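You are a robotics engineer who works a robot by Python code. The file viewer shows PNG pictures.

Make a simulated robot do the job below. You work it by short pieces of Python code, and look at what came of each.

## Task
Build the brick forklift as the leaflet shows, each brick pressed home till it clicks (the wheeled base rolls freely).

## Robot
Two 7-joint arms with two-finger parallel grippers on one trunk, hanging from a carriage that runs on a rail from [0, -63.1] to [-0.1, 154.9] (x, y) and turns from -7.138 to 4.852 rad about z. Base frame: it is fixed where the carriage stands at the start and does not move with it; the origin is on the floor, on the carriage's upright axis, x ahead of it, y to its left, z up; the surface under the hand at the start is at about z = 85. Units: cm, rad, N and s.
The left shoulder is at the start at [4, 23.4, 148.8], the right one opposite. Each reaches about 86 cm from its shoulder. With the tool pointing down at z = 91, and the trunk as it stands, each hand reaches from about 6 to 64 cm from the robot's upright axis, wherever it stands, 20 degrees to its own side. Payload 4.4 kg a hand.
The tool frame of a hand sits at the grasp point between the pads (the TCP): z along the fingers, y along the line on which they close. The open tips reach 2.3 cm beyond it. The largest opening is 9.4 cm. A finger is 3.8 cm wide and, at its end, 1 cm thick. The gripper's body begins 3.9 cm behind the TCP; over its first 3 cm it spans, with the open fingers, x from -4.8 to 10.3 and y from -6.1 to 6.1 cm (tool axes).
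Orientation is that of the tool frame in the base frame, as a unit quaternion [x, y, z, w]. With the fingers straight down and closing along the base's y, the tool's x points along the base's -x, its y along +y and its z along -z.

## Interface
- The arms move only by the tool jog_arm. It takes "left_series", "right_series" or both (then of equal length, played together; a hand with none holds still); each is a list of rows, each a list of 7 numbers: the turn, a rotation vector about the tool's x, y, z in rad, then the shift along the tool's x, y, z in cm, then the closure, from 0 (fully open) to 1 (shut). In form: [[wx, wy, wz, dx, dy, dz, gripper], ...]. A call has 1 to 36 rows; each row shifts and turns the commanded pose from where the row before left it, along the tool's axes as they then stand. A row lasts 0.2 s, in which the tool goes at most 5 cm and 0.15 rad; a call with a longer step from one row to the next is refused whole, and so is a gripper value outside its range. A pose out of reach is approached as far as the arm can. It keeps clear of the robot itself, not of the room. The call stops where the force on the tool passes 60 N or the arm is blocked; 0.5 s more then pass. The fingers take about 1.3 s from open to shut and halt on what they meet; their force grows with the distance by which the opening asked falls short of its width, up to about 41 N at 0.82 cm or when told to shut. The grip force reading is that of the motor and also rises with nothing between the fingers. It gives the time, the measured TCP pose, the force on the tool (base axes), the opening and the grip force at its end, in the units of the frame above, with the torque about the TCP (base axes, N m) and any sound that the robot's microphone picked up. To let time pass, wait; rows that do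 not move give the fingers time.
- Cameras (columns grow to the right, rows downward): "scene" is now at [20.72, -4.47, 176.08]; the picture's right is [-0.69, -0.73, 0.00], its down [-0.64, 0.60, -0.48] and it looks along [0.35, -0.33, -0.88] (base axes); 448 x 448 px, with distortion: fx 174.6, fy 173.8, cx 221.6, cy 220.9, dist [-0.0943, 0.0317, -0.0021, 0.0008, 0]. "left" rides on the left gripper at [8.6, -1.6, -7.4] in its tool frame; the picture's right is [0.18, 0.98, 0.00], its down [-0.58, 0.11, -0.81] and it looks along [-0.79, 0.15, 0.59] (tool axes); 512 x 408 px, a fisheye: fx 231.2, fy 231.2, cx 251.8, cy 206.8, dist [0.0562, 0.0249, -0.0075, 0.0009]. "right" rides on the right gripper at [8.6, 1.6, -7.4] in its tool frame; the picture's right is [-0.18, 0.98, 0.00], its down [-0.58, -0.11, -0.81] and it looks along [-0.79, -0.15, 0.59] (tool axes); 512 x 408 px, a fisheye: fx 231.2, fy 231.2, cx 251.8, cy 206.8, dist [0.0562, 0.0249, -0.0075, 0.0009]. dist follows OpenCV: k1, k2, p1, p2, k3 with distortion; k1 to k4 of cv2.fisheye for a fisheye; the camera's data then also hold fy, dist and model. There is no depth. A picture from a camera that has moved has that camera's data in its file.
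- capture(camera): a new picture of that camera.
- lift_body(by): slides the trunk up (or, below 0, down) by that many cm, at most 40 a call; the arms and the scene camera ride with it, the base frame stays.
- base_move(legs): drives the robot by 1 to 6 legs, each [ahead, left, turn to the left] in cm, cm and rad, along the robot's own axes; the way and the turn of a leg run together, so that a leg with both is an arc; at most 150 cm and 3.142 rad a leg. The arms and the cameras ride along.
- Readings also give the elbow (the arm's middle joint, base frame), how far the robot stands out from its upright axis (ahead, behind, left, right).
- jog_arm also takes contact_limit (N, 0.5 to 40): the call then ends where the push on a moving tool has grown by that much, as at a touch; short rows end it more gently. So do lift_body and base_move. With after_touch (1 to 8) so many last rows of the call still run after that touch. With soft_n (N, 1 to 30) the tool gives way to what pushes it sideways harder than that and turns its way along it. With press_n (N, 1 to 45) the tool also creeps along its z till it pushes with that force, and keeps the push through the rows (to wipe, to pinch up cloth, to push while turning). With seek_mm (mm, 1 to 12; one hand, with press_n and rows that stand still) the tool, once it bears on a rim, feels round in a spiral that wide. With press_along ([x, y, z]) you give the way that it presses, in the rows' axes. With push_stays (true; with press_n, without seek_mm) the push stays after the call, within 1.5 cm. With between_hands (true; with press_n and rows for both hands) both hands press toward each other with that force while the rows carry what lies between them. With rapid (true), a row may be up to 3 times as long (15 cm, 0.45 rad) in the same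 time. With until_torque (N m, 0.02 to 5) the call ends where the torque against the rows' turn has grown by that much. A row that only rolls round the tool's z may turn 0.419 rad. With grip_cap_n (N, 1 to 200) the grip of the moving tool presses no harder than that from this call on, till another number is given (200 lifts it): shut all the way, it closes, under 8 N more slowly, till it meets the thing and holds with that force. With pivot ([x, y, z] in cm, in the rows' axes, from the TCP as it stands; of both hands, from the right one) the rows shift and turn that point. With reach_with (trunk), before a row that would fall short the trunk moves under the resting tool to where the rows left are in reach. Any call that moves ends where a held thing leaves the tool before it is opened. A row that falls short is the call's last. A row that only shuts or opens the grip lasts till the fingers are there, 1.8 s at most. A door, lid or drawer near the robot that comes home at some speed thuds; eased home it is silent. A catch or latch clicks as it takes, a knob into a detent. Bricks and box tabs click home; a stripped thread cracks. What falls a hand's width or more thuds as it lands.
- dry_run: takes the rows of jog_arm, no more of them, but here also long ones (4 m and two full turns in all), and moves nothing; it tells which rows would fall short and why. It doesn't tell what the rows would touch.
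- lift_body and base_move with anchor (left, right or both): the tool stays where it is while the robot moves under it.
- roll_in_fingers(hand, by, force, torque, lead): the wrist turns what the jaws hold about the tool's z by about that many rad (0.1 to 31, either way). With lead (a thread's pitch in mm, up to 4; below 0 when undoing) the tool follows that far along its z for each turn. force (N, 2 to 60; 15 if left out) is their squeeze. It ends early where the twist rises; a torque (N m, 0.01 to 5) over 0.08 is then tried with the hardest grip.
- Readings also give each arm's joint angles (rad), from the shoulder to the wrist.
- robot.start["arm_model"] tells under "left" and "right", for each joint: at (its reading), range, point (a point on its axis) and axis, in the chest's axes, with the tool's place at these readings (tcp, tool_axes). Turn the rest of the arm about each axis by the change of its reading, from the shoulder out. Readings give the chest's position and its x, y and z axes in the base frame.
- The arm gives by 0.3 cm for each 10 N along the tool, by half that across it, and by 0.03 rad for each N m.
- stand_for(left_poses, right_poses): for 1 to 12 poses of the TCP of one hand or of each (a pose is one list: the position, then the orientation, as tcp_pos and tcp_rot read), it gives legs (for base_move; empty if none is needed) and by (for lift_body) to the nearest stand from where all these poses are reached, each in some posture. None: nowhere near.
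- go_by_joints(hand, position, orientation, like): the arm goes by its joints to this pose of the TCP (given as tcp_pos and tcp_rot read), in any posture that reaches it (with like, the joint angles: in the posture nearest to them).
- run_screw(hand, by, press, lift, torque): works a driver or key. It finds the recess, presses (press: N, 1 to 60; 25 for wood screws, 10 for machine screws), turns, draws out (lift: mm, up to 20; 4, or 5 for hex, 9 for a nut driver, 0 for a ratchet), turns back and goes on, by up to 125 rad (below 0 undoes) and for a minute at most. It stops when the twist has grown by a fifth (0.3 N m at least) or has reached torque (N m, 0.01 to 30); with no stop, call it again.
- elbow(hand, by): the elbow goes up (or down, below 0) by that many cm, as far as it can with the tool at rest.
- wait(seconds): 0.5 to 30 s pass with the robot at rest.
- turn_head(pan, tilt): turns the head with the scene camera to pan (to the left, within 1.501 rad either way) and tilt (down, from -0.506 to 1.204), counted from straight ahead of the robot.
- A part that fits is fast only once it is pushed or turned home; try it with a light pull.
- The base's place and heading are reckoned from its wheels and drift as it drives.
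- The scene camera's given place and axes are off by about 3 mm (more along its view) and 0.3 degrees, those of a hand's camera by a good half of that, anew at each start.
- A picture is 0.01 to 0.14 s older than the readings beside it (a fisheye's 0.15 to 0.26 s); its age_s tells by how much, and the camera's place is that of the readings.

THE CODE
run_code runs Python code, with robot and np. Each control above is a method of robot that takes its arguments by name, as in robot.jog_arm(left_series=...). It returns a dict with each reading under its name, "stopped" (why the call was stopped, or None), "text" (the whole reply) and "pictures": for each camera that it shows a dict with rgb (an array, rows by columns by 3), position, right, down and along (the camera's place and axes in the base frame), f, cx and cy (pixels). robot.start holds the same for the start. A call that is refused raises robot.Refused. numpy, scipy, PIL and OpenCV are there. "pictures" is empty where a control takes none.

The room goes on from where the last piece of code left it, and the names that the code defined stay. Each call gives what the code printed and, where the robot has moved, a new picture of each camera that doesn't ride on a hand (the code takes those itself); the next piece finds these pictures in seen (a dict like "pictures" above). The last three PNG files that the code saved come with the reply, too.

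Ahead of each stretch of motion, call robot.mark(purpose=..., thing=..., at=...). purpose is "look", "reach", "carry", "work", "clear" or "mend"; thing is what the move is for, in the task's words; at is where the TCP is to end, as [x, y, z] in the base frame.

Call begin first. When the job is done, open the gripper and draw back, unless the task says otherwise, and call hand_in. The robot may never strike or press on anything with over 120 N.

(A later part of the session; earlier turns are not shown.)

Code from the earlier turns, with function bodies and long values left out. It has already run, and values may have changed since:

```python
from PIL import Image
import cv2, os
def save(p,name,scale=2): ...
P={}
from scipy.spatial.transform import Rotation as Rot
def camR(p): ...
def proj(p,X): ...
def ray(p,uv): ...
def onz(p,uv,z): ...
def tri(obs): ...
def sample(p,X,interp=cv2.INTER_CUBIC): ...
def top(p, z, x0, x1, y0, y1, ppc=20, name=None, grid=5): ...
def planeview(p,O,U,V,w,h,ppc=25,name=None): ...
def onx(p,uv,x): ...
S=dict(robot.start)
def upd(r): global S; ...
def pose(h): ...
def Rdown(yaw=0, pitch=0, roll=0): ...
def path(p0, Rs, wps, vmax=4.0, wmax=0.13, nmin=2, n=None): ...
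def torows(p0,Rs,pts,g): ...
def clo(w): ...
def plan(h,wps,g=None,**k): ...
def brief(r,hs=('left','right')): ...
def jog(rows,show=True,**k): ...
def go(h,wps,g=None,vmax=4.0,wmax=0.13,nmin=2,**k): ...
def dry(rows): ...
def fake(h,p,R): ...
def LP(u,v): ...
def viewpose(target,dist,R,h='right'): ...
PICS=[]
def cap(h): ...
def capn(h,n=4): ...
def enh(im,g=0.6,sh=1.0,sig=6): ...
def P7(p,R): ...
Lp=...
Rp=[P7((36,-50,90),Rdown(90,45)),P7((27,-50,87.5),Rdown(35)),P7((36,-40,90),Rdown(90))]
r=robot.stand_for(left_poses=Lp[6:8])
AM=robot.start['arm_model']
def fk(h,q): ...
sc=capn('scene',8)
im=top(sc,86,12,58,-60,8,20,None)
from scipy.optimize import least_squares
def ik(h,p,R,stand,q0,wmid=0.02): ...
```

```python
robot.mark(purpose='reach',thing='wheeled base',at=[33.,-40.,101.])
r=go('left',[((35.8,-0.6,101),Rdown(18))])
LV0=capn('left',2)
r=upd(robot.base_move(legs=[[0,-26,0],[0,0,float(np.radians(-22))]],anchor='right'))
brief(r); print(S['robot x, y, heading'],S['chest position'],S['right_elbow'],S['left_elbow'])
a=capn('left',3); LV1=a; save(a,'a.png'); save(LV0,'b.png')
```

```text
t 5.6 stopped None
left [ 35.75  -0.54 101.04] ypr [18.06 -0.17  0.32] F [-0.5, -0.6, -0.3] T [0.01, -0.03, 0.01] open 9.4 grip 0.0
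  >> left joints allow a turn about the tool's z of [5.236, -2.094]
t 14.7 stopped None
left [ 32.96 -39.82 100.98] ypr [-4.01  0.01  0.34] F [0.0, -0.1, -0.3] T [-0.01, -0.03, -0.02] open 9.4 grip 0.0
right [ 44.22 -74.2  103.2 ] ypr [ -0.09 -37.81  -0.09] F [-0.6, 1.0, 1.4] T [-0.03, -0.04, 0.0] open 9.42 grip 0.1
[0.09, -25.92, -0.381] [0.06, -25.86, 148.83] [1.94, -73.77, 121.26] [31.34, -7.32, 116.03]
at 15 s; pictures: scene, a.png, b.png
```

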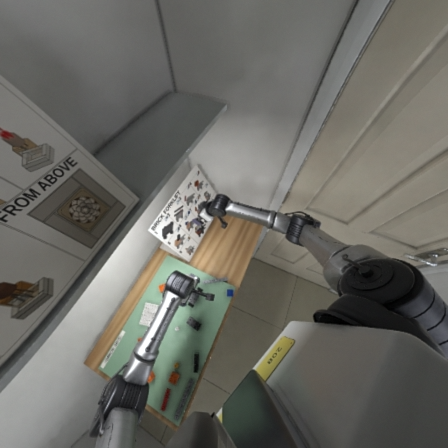

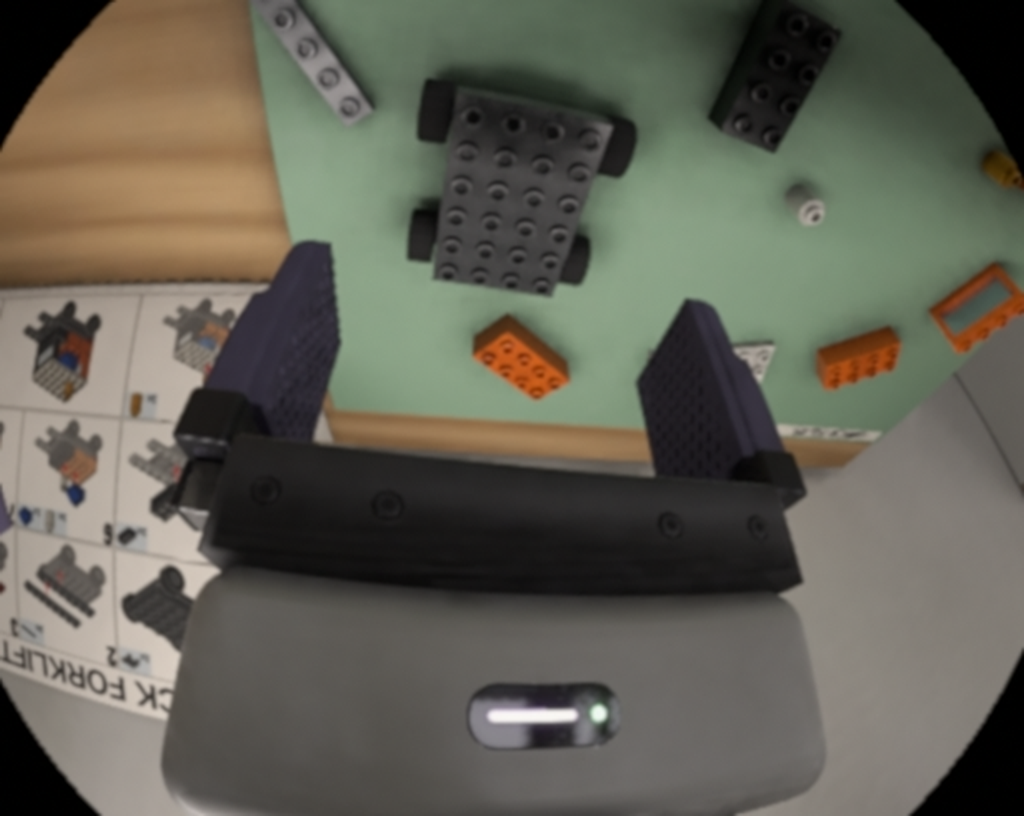

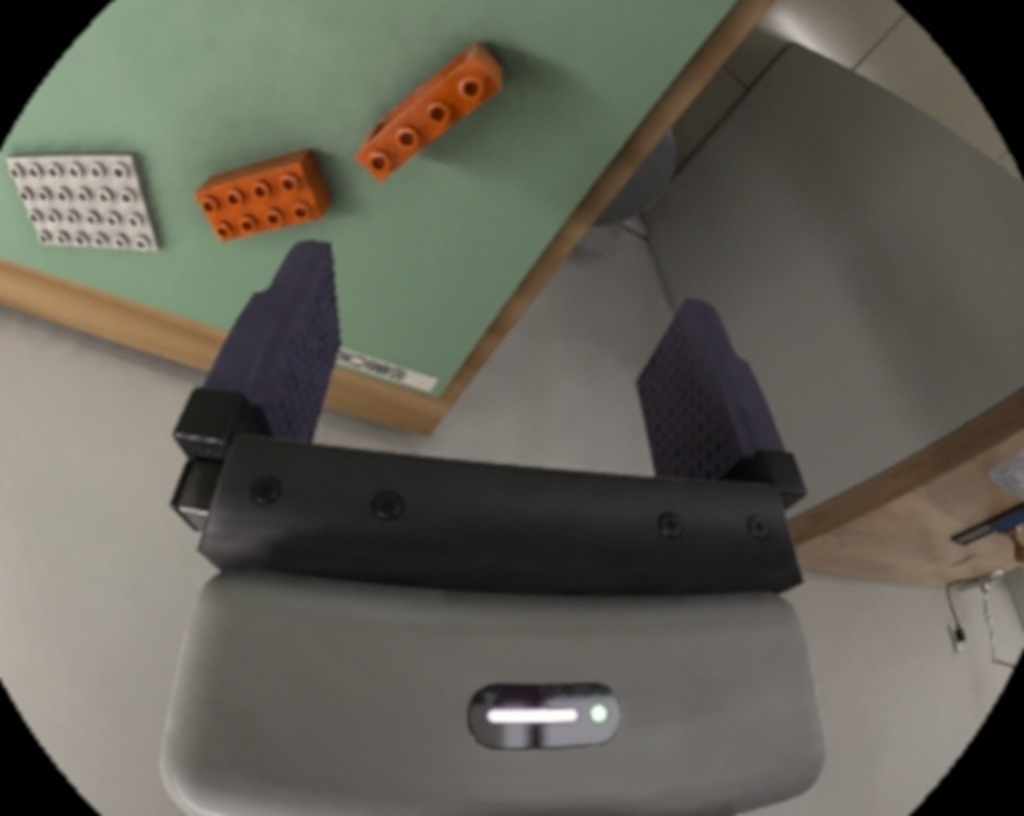

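```python
from scipy import ndimage as ndi
PIT=1.6; SR=0.48; SH=0.35; PL=0.64
def mkbox(lo,hi): return dict(t='box',lo=np.array(lo,float),hi=np.array(hi,float))
def mkcyl(c,r,z0,z1): return dict(t='cyl',c=np.array(c,float),r=r,z0=z0,z1=z1)
def brick(nx,ny,h,off=(0,0,0),studs=True,gap=0.01):
    # origin: middle of the underside
    o=np.array(off,float); M=[mkbox(o+[-nx*PIT/2+gap,-ny*PIT/2+gap,0],o+[nx*PIT/2-gap,ny*PIT/2-gap,h])]
    if studs:
        for i in range(nx):
            for j in range(ny):
                M.append(mkcyl(o[:2]+[(i-(nx-1)/2)*PIT,(j-(ny-1)/2)*PIT],SR,o[2]+h,o[2]+h+SH))
    return M
def edges(M,cam,step=0.12):
    Ps=[];Ts=[];K=[]
    def line(a,b,k):
        n=max(2,int(np.linalg.norm(b-a)/step)); s=(np.arange(n)+.5)/n
        Ps.append(a+s[:,None]*(b-a)); Ts.append(np.tile((b-a)/np.linalg.norm(b-a),(n,1))); K.extend([k]*n)
    for m in M:
        if m.get('hide'): continue
        if m['t']=='box':
            lo,hi=m['lo'],m['hi']
            for ax in range(3):
                o=[i for i in range(3) if i!=ax]
                for s1 in (0,1):
                    for s2 in (0,1):
                        a=lo.copy(); a[o[0]]=(lo,hi)[s1][o[0]]; a[o[1]]=(lo,hi)[s2][o[1]]; b=a.copy(); b[ax]=hi[ax]
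                        line(a,b,'v' if ax==2 else ('top' if s2 else 'bot'))
        elif m['t']=='line': line(np.array(m['a'],float),np.array(m['b'],float),m.get('k','top'))
        else:
            n=int(2*np.pi*m['r']/step); t=np.arange(n)/n*2*np.pi; big=m['r']>0.6
            for z,k in ((m['z1'],'top' if big else 'st'),(m['z0'],'bot' if big else 'sb')):
                Ps.append(np.c_[m['c'][0]+m['r']*np.cos(t),m['c'][1]+m['r']*np.sin(t),np.full(n,z)]); Ts.append(np.c_[-np.sin(t),np.cos(t),np.zeros(n)]); K.extend([k]*n)
            d=cam[:2]-m['c']; L=np.linalg.norm(d)
            if L>m['r']*1.01:
                for sg in (1,-1):
                    an=np.arctan2(d[1],d[0])+sg*np.arccos(m['r']/L); c=m['c']+m['r']*np.array([np.cos(an),np.sin(an)])
                    line(np.r_[c,m['z0']],np.r_[c,m['z1']],'v' if big else 'sv')
    return np.vstack(Ps),np.vstack(Ts),np.array(K)
def occl(M,X,cam,eps=0.012):
    D=cam-X; hit=np.zeros(len(X),bool)
    with np.errstate(divide='ignore',invalid='ignore'):
        for m in M:
            if m['t']=='box':
                t0=(m['lo']+eps-X)/D; t1=(m['hi']-eps-X)/D
                a=np.minimum(t0,t1).max(1); b=np.maximum(t0,t1).min(1); hit|=(b>a)&(b>0)&(a<1)
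            elif m['t']=='cyl':
                o=X[:,:2]-m['c']; A=(D[:,:2]**2).sum(1); B=(o*D[:,:2]).sum(1); C=(o**2).sum(1)-(m['r']-eps)**2
                q=B*B-A*C; ok=q>0; sq=np.sqrt(np.maximum(q,0)); ta=(-B-sq)/A; tb=(-B+sq)/A
                z0=(m['z0']-X[:,2])/D[:,2]; z1=(m['z1']-eps-X[:,2])/D[:,2]
                a=np.maximum(ta,np.minimum(z0,z1)); b=np.minimum(tb,np.maximum(z0,z1)); hit|=ok&(b>a)&(b>0)&(a<1)
    return hit
def RT(x): return np.array(x[:3],float),Rot.from_euler('ZYX',x[3:6],degrees=True)
def fingers(p):
    w=p['open']/2; return ([mkbox([-1.95,w-.05,-4],[1.95,w+1.3,2.35]),mkbox([-1.95,-w-1.3,-4],[1.95,-w+.05,2.35]),mkbox([-3,-6.3,-7],[2.6,6.3,-3.8])],p['tcp'])
def vis(p,M,x,others=(),kinds=None,step=0.12):
    t,R=RT(x); cam=R.inv().apply(p['position']-t)
    X,T,K=edges(M,cam,step); k=~occl(M,X,cam)
    if kinds: k&=np.isin(K,kinds)
    Xw=R.apply(X)+t
    for Mo,xo in list(others)+([fingers(p)] if 'tcp' in p else []):
        to,Ro=xo if isinstance(xo,tuple) and len(xo)==2 else RT(xo)
        k&=~occl(Mo,Ro.inv().apply(Xw-to),Ro.inv().apply(p['position']-to))
    uv=proj(p,Xw); k&=(uv[:,0]>3)&(uv[:,1]>3)&(uv[:,0]<p['rgb'].shape[1]-4)&(uv[:,1]<p['rgb'].shape[0]-4)
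    return X[k],T[k],K[k]
def show(p,items,name,pad=14,size=1100,box=None,g=0.6,both=False,kinds=None):
    U=[]
    for n,(M,x) in enumerate(items):
        X,T,K=vis(p,M,x,[it for m,it in enumerate(items) if m!=n],step=0.07,kinds=kinds); t,R=RT(x); U.append(proj(p,R.apply(X)+t))
    if box is None:
        A=np.vstack(U); box=(int(A[:,0].min()-pad),int(A[:,1].min()-pad),int(A[:,0].max()+pad),int(A[:,1].max()+pad))
    u0,v0,u1,v1=box; s=size/max(u1-u0,v1-v0)
    uu,vv=np.meshgrid(u0+np.arange(int((u1-u0)*s))/s,v0+np.arange(int((v1-v0)*s))/s)
    im=cv2.remap(p['rgb'],uu.astype(np.float32),vv.astype(np.float32),cv2.INTER_LANCZOS4)
    im=enh(im,g,0.5,1.5*s); raw=im.copy()
    for uv,c in zip(U,[(255,0,255),(0,255,255),(255,255,0),(0,255,0)]*4):
        for a in uv: cv2.circle(im,(int(round((a[0]-u0)*s)),int(round((a[1]-v0)*s))),1,c,-1)
    if both: im=np.concatenate([raw,im],1 if raw.shape[1]<=raw.shape[0]*1.2 else 0)
    Image.fromarray(im).save(name); return box,s
def gradim(p):
    if 'grad' not in p:
        f=np.sqrt(p.get('f32',p['rgb'].astype(np.float32))+4)
        p['grad']=np.concatenate([ndi.gaussian_filter(f,(0.6,0.6,0),order=(0,1,0)),ndi.gaussian_filter(f,(0.6,0.6,0),order=(1,0,0))],2).astype(np.float32)
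    return p['grad']
def fit(ps,M,x,free=(0,1,2,3),others=(),kinds=None,rng=(4,3,2,1.5,1.5),verbose=True,sel=None,thr=0.12):
    if isinstance(ps,dict): ps=[ps]
    x=np.array(list(x)+[0]*(6-len(x)),float); free=list(free)
    for r in rng:
        D=[]
        for p in ps:
            X,T,K=vis(p,M,x,others,kinds)
            if sel is not None: k=sel(X,K); X,T,K=X[k],T[k],K[k]
            if len(X)==0: continue
            t,R=RT(x)
            uv=proj(p,R.apply(X)+t); tt=proj(p,R.apply(X+.01*T)+t)-uv; tt/=np.linalg.norm(tt,axis=1,keepdims=True); n=np.c_[-tt[:,1],tt[:,0]]
            s=np.arange(-r,r+.01,0.1); q=(uv[:,None]+s[None,:,None]*n[:,None]); gi=gradim(p)
            g=np.stack([ndi.map_coordinates(gi[...,c],[q[...,1],q[...,0]],order=3,mode='nearest') for c in range(6)],-1)
            mag=np.linalg.norm(g[...,:3]*n[:,None,0:1]+g[...,3:]*n[:,None,1:2],axis=-1)
            pk=np.zeros_like(mag,bool); pk[:,1:-1]=(mag[:,1:-1]>=mag[:,2:])&(mag[:,1:-1]>mag[:,:-2])
            sc=np.where(pk,mag*np.exp(-(s/r)**2),0); i=sc.argmax(1); m=sc.max(1); k=m>thr
            D.append((p,X[k],(uv+s[i][:,None]*n)[k],n[k],np.sqrt(np.minimum(m[k],0.8)/0.8)))
        def f(v):
            y=x.copy(); y[free]=v; t,R=RT(y)
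            return np.concatenate([((proj(p,R.apply(X)+t)-q)*n).sum(1)*w for p,X,q,n,w in D])
        so=least_squares(f,x[free],loss='cauchy',f_scale=max(r/4,.35),x_scale=[1 if i<3 else 10 for i in free]); x[free]=so.x
    if verbose: print('fit',np.round(x,3),'n',len(so.fun),'med',round(float(np.median(abs(so.fun))),2))
    return x
def pnp(p,Xm,uv,x,free=(0,1,2,3)):
    x=np.array(list(x)+[0]*(6-len(x)),float); free=list(free)
    def f(v):
        y=x.copy(); y[free]=v; t,R=RT(y); return (proj(p,R.apply(Xm)+t)-uv).ravel()
    so=least_squares(f,x[free]); x[free]=so.x; print('pnp',np.round(x,3),np.round(so.fun,1)); return x
DECK=brick(6,4,0.64,(0,0,-0.64))   # origin on the deck's top
def px2(l): return (np.array(l,float)+.5)/2-.5
xb=pnp(LV1,np.array([[-4.8,-3.2,0],[-4.8,3.2,0],[4.8,3.2,0],[4.8,-3.2,0]]),px2([(459,87),(612,123),(552,296),(433,279)]),[35.5,-40,88.3,-4])
xb=fit(LV1,DECK,xb,kinds=['top','st'])
show(LV1,[(DECK,xb)],'a.png',pad=24,size=800,both=True)
for q in PICS:
    if 'tcp' in q: print(q['hand'],np.round(q['tcp'][1].inv().apply(q['position']-q['tcp'][0]),3),np.round(q['tcp'][1].inv().apply(camR(q))[2],4))
```

```text
pnp [ 34.431 -39.034  89.158  -4.913   0.      0.   ] [-0.6  1.   1.  -0.1  0.1 -0.2 -0.5 -0.9]
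fit [ 34.206 -39.089  89.445  -4.998   0.      0.   ] n 798 med 0.36
right [ 8.67   1.708 -7.426] [-0.7924 -0.1473  0.5919]
right [ 8.563  1.504 -7.423] [-0.7934 -0.1481  0.5904]
right [ 8.563  1.504 -7.423] [-0.7934 -0.1481  0.5904]
left [ 8.545 -1.425 -7.363] [-0.7921  0.1475  0.5923]
left [ 8.738 -1.46  -7.467] [-0.7939  0.148   0.5897]
at 15 s; pictures: a.png
```

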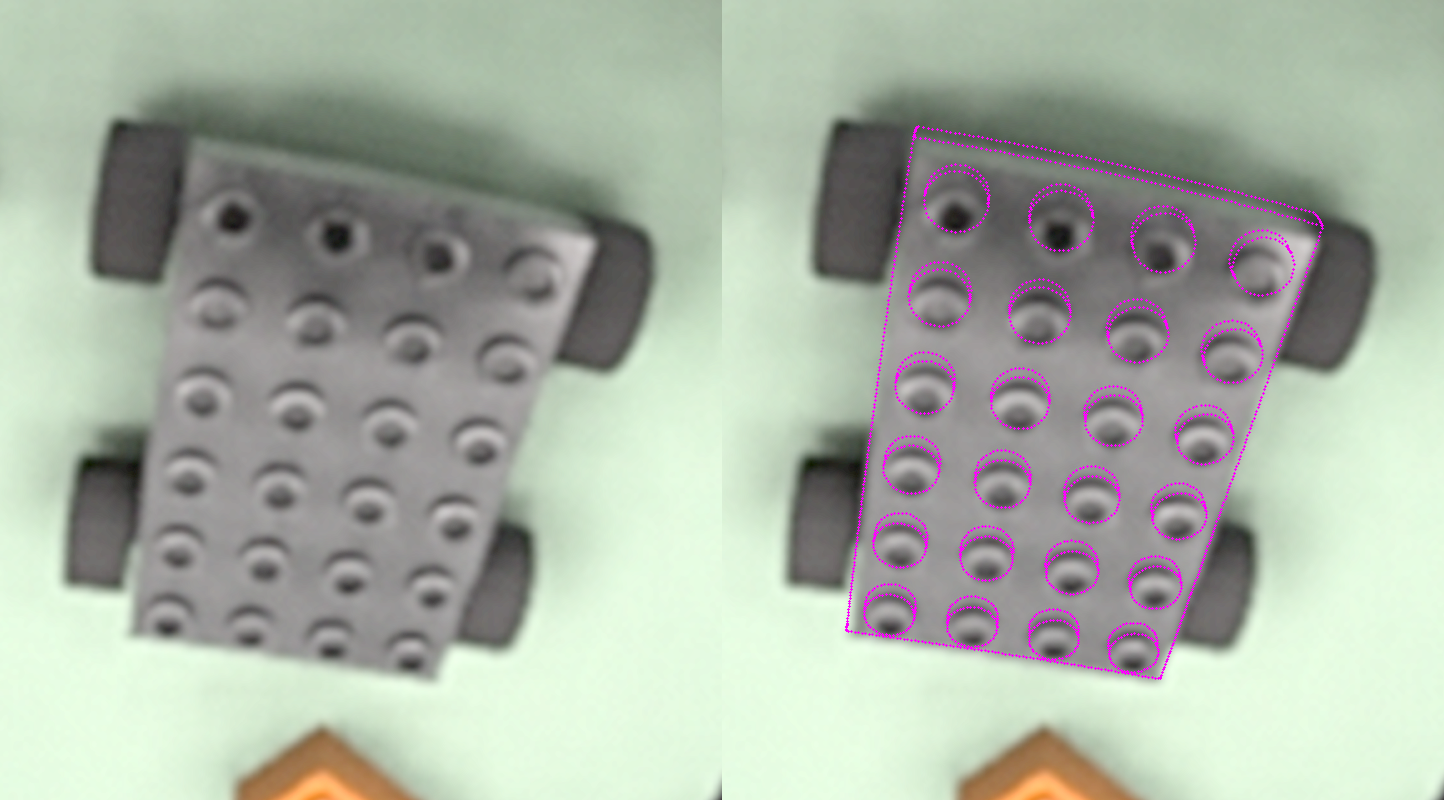

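```python
box,s=show(LV1,[(DECK,xb)],'a.png',pad=24,size=800,both=True)
def unz(l,box,s): return np.array(l,float)/s+np.array(box[:2])
st=[[(233,217),(337,236),(438,257),(534,277)],[(215,309),(315,328),(411,347),(505,365)],[(201,400),(297,412),(389,428),(479,446)],[(189,479),(280,492),(368,507),(454,522)],[(177,551),(265,563),(348,577),(430,591)],[(168,616),(250,627),(331,641),(410,654)]]
Xm=np.array([[(i-2.5)*1.6,(j-1.5)*1.6,0] for i in range(6) for j in range(4)])
xs=pnp(LV1,Xm,unz(np.array(st).reshape(-1,2),box,s),[35,-39,88,-5])
xs=pnp(LV1,Xm,unz(np.array(st).reshape(-1,2),box,s),[35,-39,88,-5],free=range(6))
def crop(p,box,name,size=1100,g=0.6):
    u0,v0,u1,v1=box; s=size/max(u1-u0,v1-v0)
    uu,vv=np.meshgrid(u0+np.arange(int((u1-u0)*s))/s,v0+np.arange(int((v1-v0)*s))/s)
    im=enh(cv2.remap(p['rgb'],uu.astype(np.float32),vv.astype(np.float32),cv2.INTER_LANCZOS4),g,0.5,1.5*s)
    if name: Image.fromarray(im).save(name)
    return box,s
print(crop(LV0,(90,10,260,130),'a.png',1300))
print(crop(LV1,(80,105,420,260),'b.png',1400,0.45))
# fingertips: rays cut with the pad planes
def totool(p):
    q=dict(p); t,R=p['tcp']; q['position']=R.inv().apply(p['position']-t); q['right'],q['down'],q['along']=R.inv().apply(camR(p)); return q
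def ony(p,uv,y):
    d=ray(p,uv); t=(y-p['position'][1])/d[:,1]
    return p['position']+d*t[:,None]
q=totool(LV1); q['position']=np.array([8.63,-1.47,-7.41])
print(ony(q,px2([(331,244),(341,340),(313,440),(310,300)]),-4.7)); print(ony(q,px2([(687,301),(637,383),(656,476)]),4.7))
```

```text
pnp [ 34.553 -39.071  89.44   -4.815   0.      0.   ] [ 0.1 -0.1 -0.2 -0.2 -0.4 -0.3 -0.1  0.2  0.5  0.2  0.1 -0.2  0.1 -0.3
 -0.1  0.1  0.4 -0.6 -0.1  0.  -0.1  0.1 -0.3  0.1  0.3 -0.4 -0.1 -0.2
 -0.1 -0.2 -0.2 -0.   0.4 -0.  -0.1  0.1  0.   0.   0.   0.1  0.2  0.5
  0.1  0.6 -0.1  0.3 -0.2  0.3]
pnp [ 34.479 -39.084  89.587  -4.767   1.336  -0.44 ] [-0.2  0.  -0.2 -0.1 -0.1 -0.2  0.3  0.3  0.2  0.4  0.  -0.1  0.2 -0.2
  0.2  0.2  0.2 -0.4 -0.2  0.1 -0.   0.2 -0.1  0.1  0.1 -0.3 -0.1 -0.2
 -0.1 -0.2 -0.1 -0.1  0.3 -0.  -0.2  0.   0.  -0.1  0.1 -0.2  0.1  0.4
  0.   0.4 -0.1 -0.  -0.1 -0.1]
((90, 10, 260, 130), 7.647058823529412)
((80, 105, 420, 260), 4.117647058823529)
[[ 1.60635228 -4.7         2.62160564]
 [-2.02301419 -4.7         2.68421447]
 [-2.14077952 -4.7        -0.97921468]
 [ 1.37327586 -4.7         0.64085644]]
[[ 2.07907842  4.7         1.85003455]
 [-1.41240793  4.7         1.85359397]
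 [-1.4353768   4.7        -1.4834939 ]]
at 15 s; pictures: a.png, b.png
```

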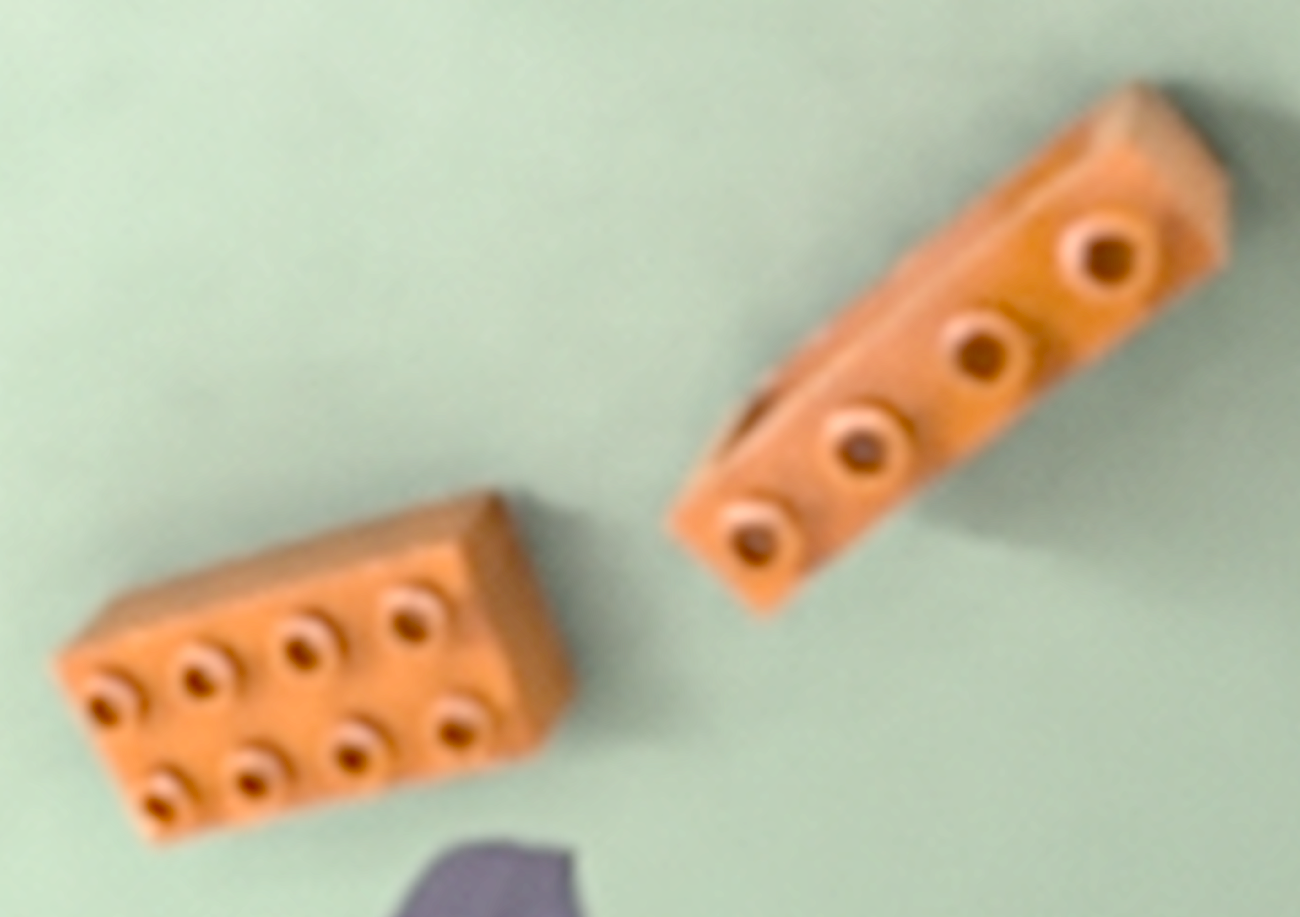

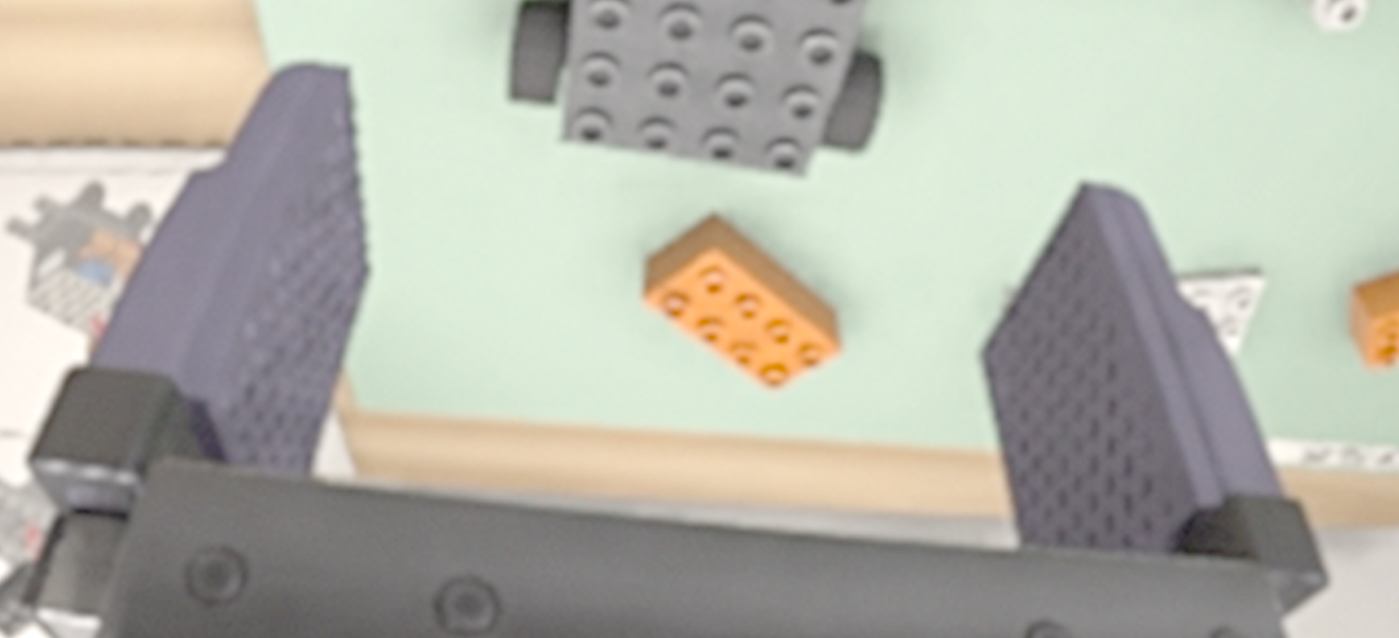

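```python
b0,s0=(90,10,260,130),7.647058823529412
def grid(nx,ny,z=0): return np.array([[(i-(nx-1)/2)*1.6,(j-(ny-1)/2)*1.6,z] for j in range(ny) for i in range(nx)])
xo1=pnp(LV0,grid(4,2),unz([(104,705),(202,679),(303,650),(411,621),(160,803),(255,781),(353,757),(459,731)],b0,s0),[44,-11,87,130])
xw1=pnp(LV0,grid(4,1),unz([(756,542),(863,451),(981,356),(1108,259)],b0,s0),[36,-4,89,155])
print(crop(LV1,(110,-5,340,160),'a.png',1380))
print(crop(LV1,(340,-5,450,125),'b.png',1040,0.4))
im=top(LV1,86,22,56,-60,-15,28,'t1.png')
```

```text
pnp [ 52.604 -14.617  74.99  113.85    0.      0.   ] [ 11.8   6.2   7.3   9.2   2.5  12.6  -2.9  16.1   1.9 -14.8  -2.1 -12.4
  -6.3  -9.8 -11.3  -6.8]
pnp [ 34.981  -4.349  90.166 154.858   0.      0.   ] [-0.1  0.   0.1 -0.   0.   0.  -0.   0. ]
((110, -5, 340, 160), 6.0)
((340, -5, 450, 125), 8.0)
at 15 s; pictures: a.png, b.png, t1.png
```

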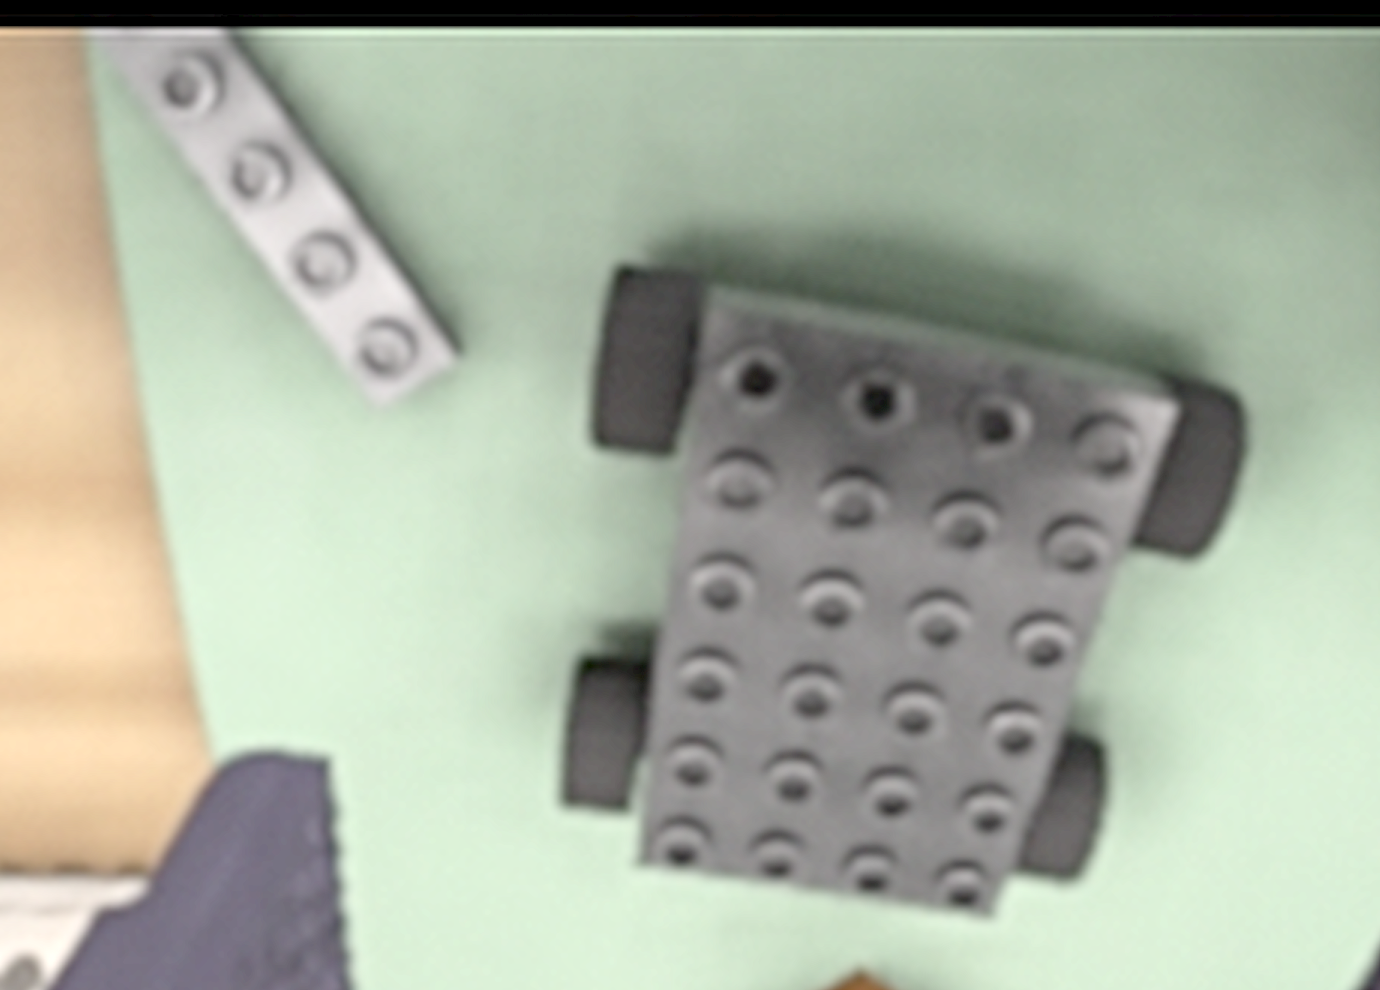

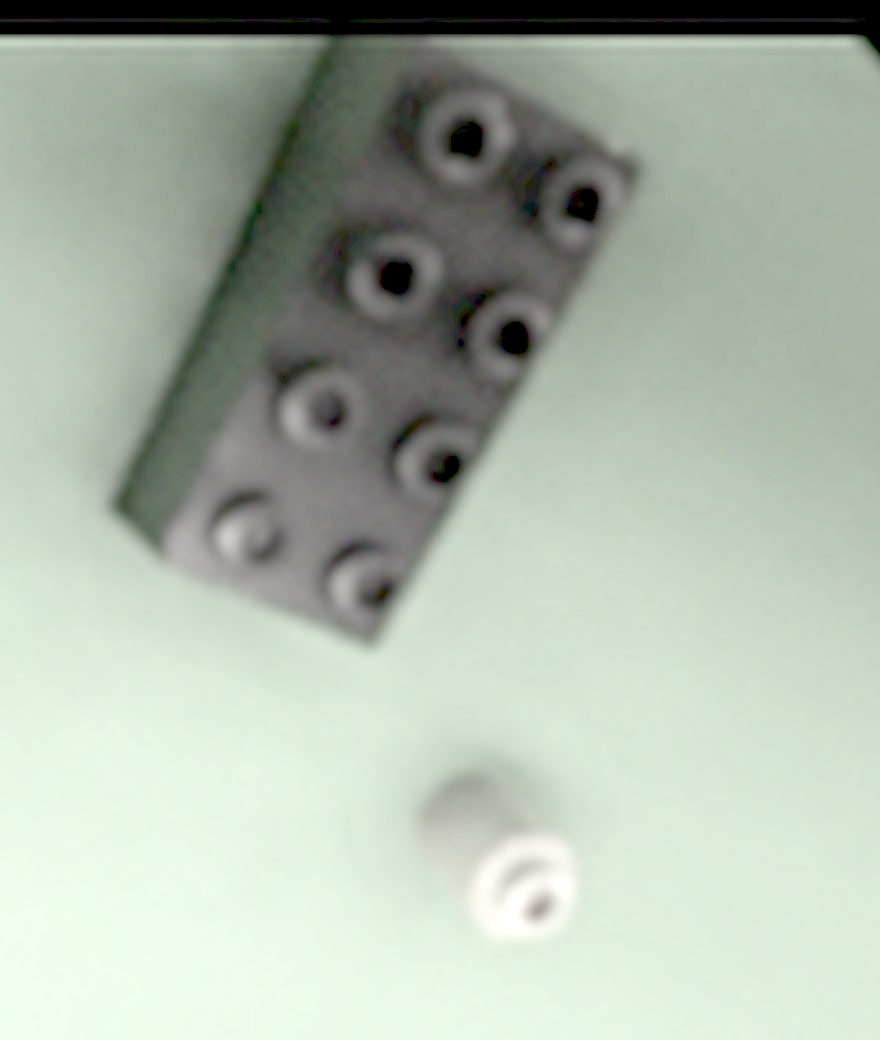

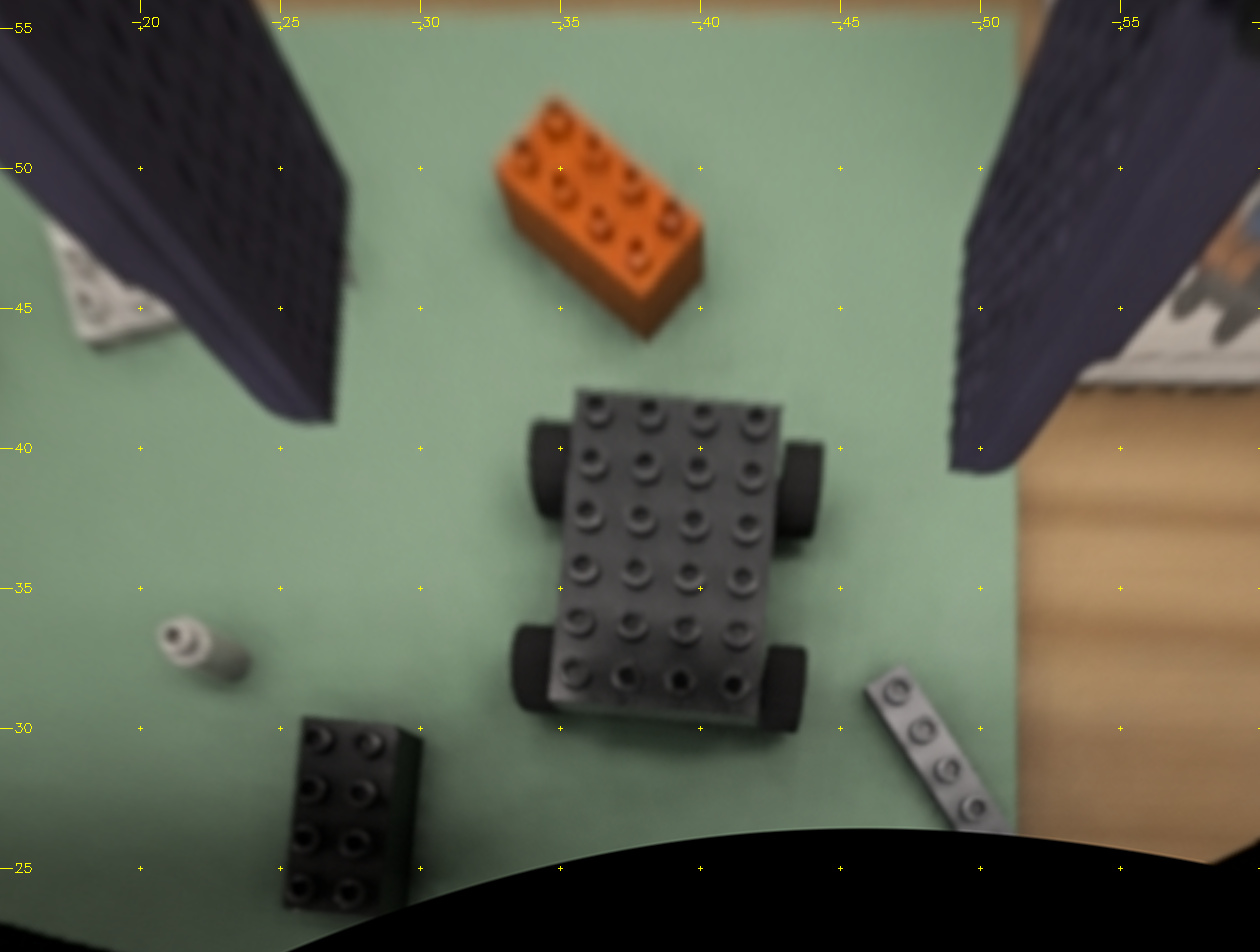

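```python
xo1=pnp(LV0,grid(4,2)[[4,5,6,7,0,1,2,3]],unz([(104,705),(202,679),(303,650),(411,621),(160,803),(255,781),(353,757),(459,731)],b0,s0),[44,-11,87,130])
xk=pnp(LV1,grid(4,2),unz([(466,138),(396,274),(320,409),(250,531),(582,203),(511,337),(436,461),(366,584)],(340,-5),8),[27,-28,88,0])
xg=pnp(LV1,grid(8,1)[4:],unz([(187,88),(259,174),(324,262),(388,350)],(110,-5),6),[27,-50,87,35])
ROOF=brick(6,4,0.64)
for q in (LV0,P['left'],P['right']):
    xr=fit(q,ROOF,[48.2,-22.3,85.8,-75],kinds=['top','bot'])
xr=fit([LV0,P['left'],P['right']],ROOF,xr,kinds=['top','bot'])
show(LV0,[(ROOF,xr)],'a.png',size=700,both=True);show(P['left'],[(ROOF,xr)],'b.png',size=700,both=True)
B24=brick(4,2,1.92)
for q,x0 in ((LV0,np.r_[xo1[:2],xo1[2]-2.27,xo1[3]]),(P['right'],np.r_[xo1[:2],xo1[2]-2.27,xo1[3]])):
    xo=fit(q,B24,x0,kinds=['top','bot','v'])
xo=fit([LV0,P['right']],B24,xo,kinds=['top','bot','v'])
show(LV0,[(B24,xo)],'c.png',size=700,both=True)
```

```text
pnp [ 42.787 -10.643  88.371 125.241   0.      0.   ] [ 0.1  0.2 -0.1 -0.1  0.   0.   0.1  0.2 -0.1  0.1 -0.2 -0.2  0.1 -0.3
  0.  -0. ]
pnp [ 26.558 -28.375  88.382  -7.006   0.      0.   ] [ 0.1 -0.3 -0.2 -0.1  0.4 -0.4  0.5  0.3 -0.   0.3 -0.4 -0.1 -0.1  0.3
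 -0.2  0.1]
pnp [ 26.345 -49.873  86.911  33.907   0.      0.   ] [ 0.2 -0.2 -0.3  0.3  0.   0.2  0.1 -0.2]
fit [ 48.454 -22.844  85.145 -74.556   0.      0.   ] n 328 med 0.18
fit [ 48.65  -24.181  82.667 -74.67    0.      0.   ] n 364 med 0.19
fit [ 47.358 -22.817  85.973 -74.769   0.      0.   ] n 359 med 0.1
fit [ 47.654 -22.647  85.826 -74.814   0.      0.   ] n 1069 med 0.46
fit [ 43.226 -10.785  85.384 125.328   0.      0.   ] n 275 med 0.22
fit [ 43.225 -10.17   84.833 125.662   0.      0.   ] n 278 med 0.2
fit [ 43.072 -10.376  85.111 125.446   0.      0.   ] n 487 med 0.28
at 15 s; pictures: a.png, b.png, c.png
```

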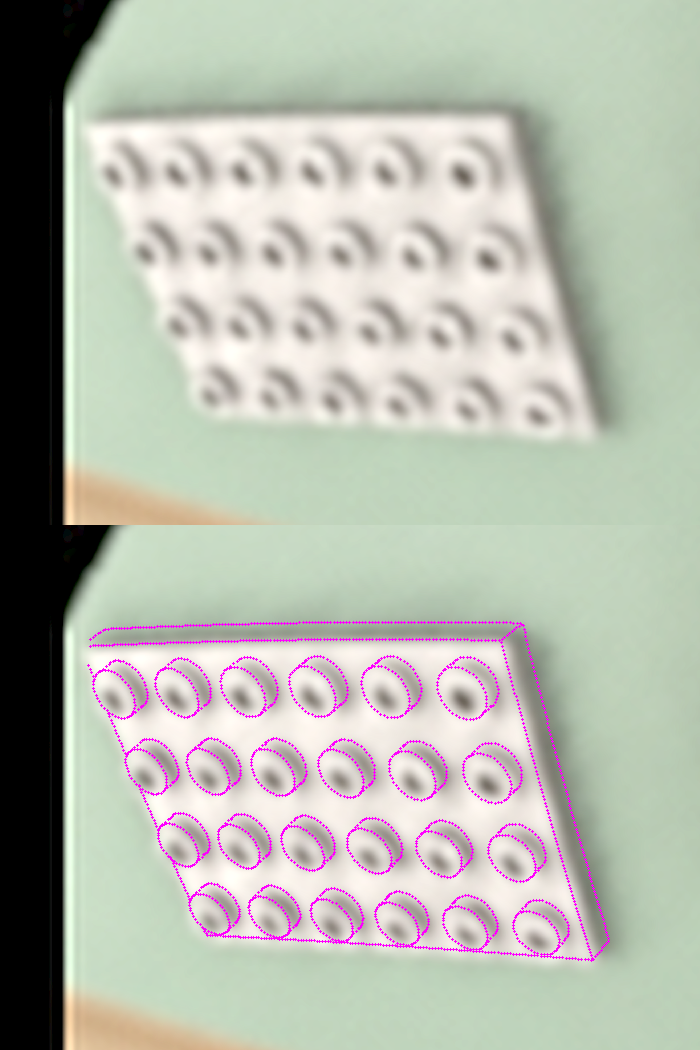

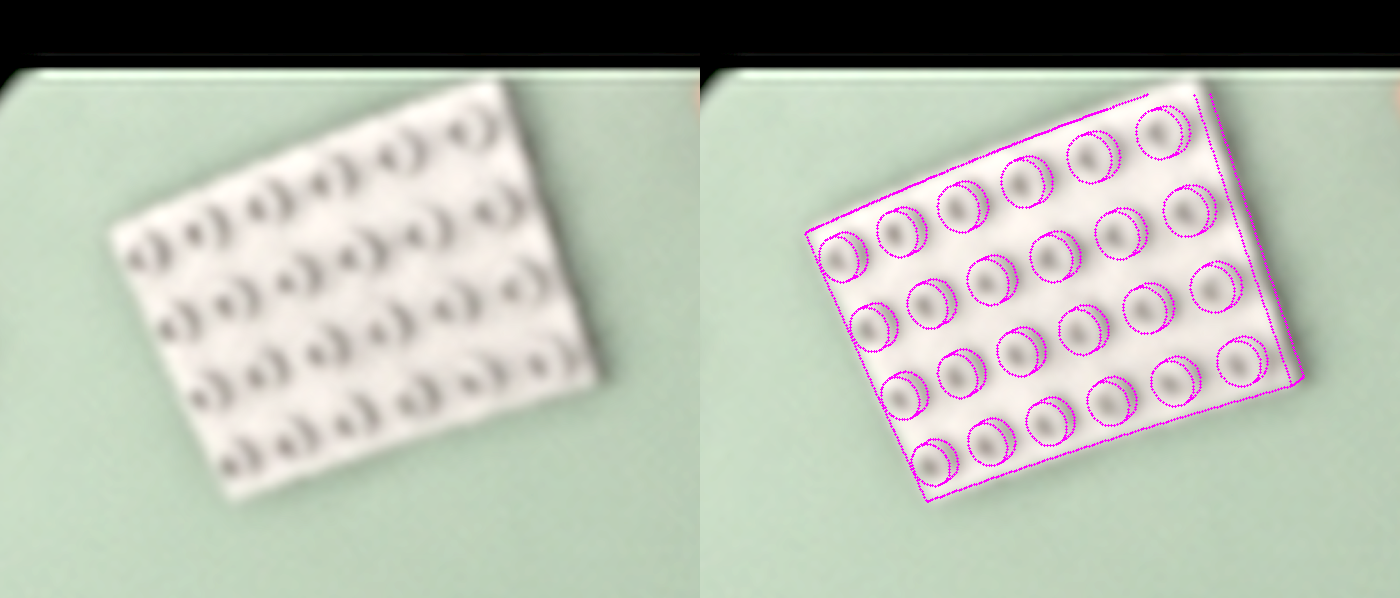

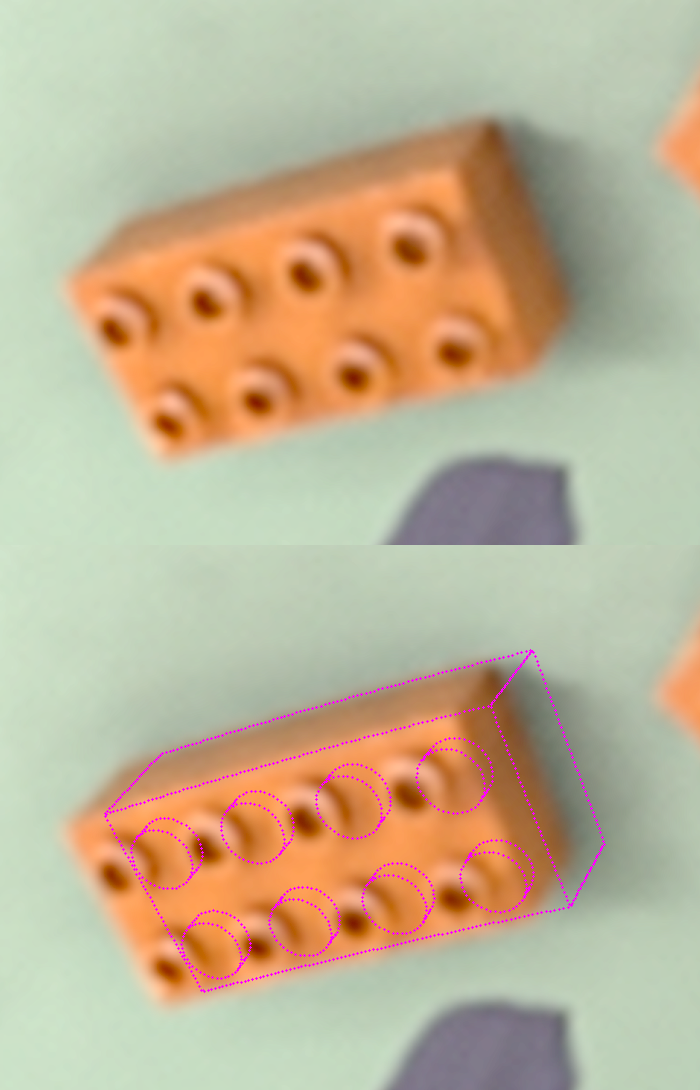

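```python
robot.mark(purpose='reach',thing='wheeled base',at=[34.6,-39.1,90.6])
r=go('left',[((34.6,-39.1,94.2),Rdown(-4.8))],g=clo(7.8))
a=capn('left',3); LV2=a; save(a,'a.png')
print(crop(a,(170,60,350,240),'b.png',1260))
t,R=a['tcp']; print(np.round(R.inv().apply(a['position']-t),3))
```

```text
t 15.8 stopped None
left [ 34.39 -39.08  94.3 ] ypr [-4.93 -0.12 -0.11] F [0.1, 0.8, 0.0] T [0.01, 0.0, -0.01] open 7.8 grip 0.1
  >> left joints allow a turn about the tool's z of [5.061, -2.094]
((170, 60, 350, 240), 7.0)
[ 8.584 -1.438 -7.415]
at 16 s; pictures: scene, a.png, b.png
```

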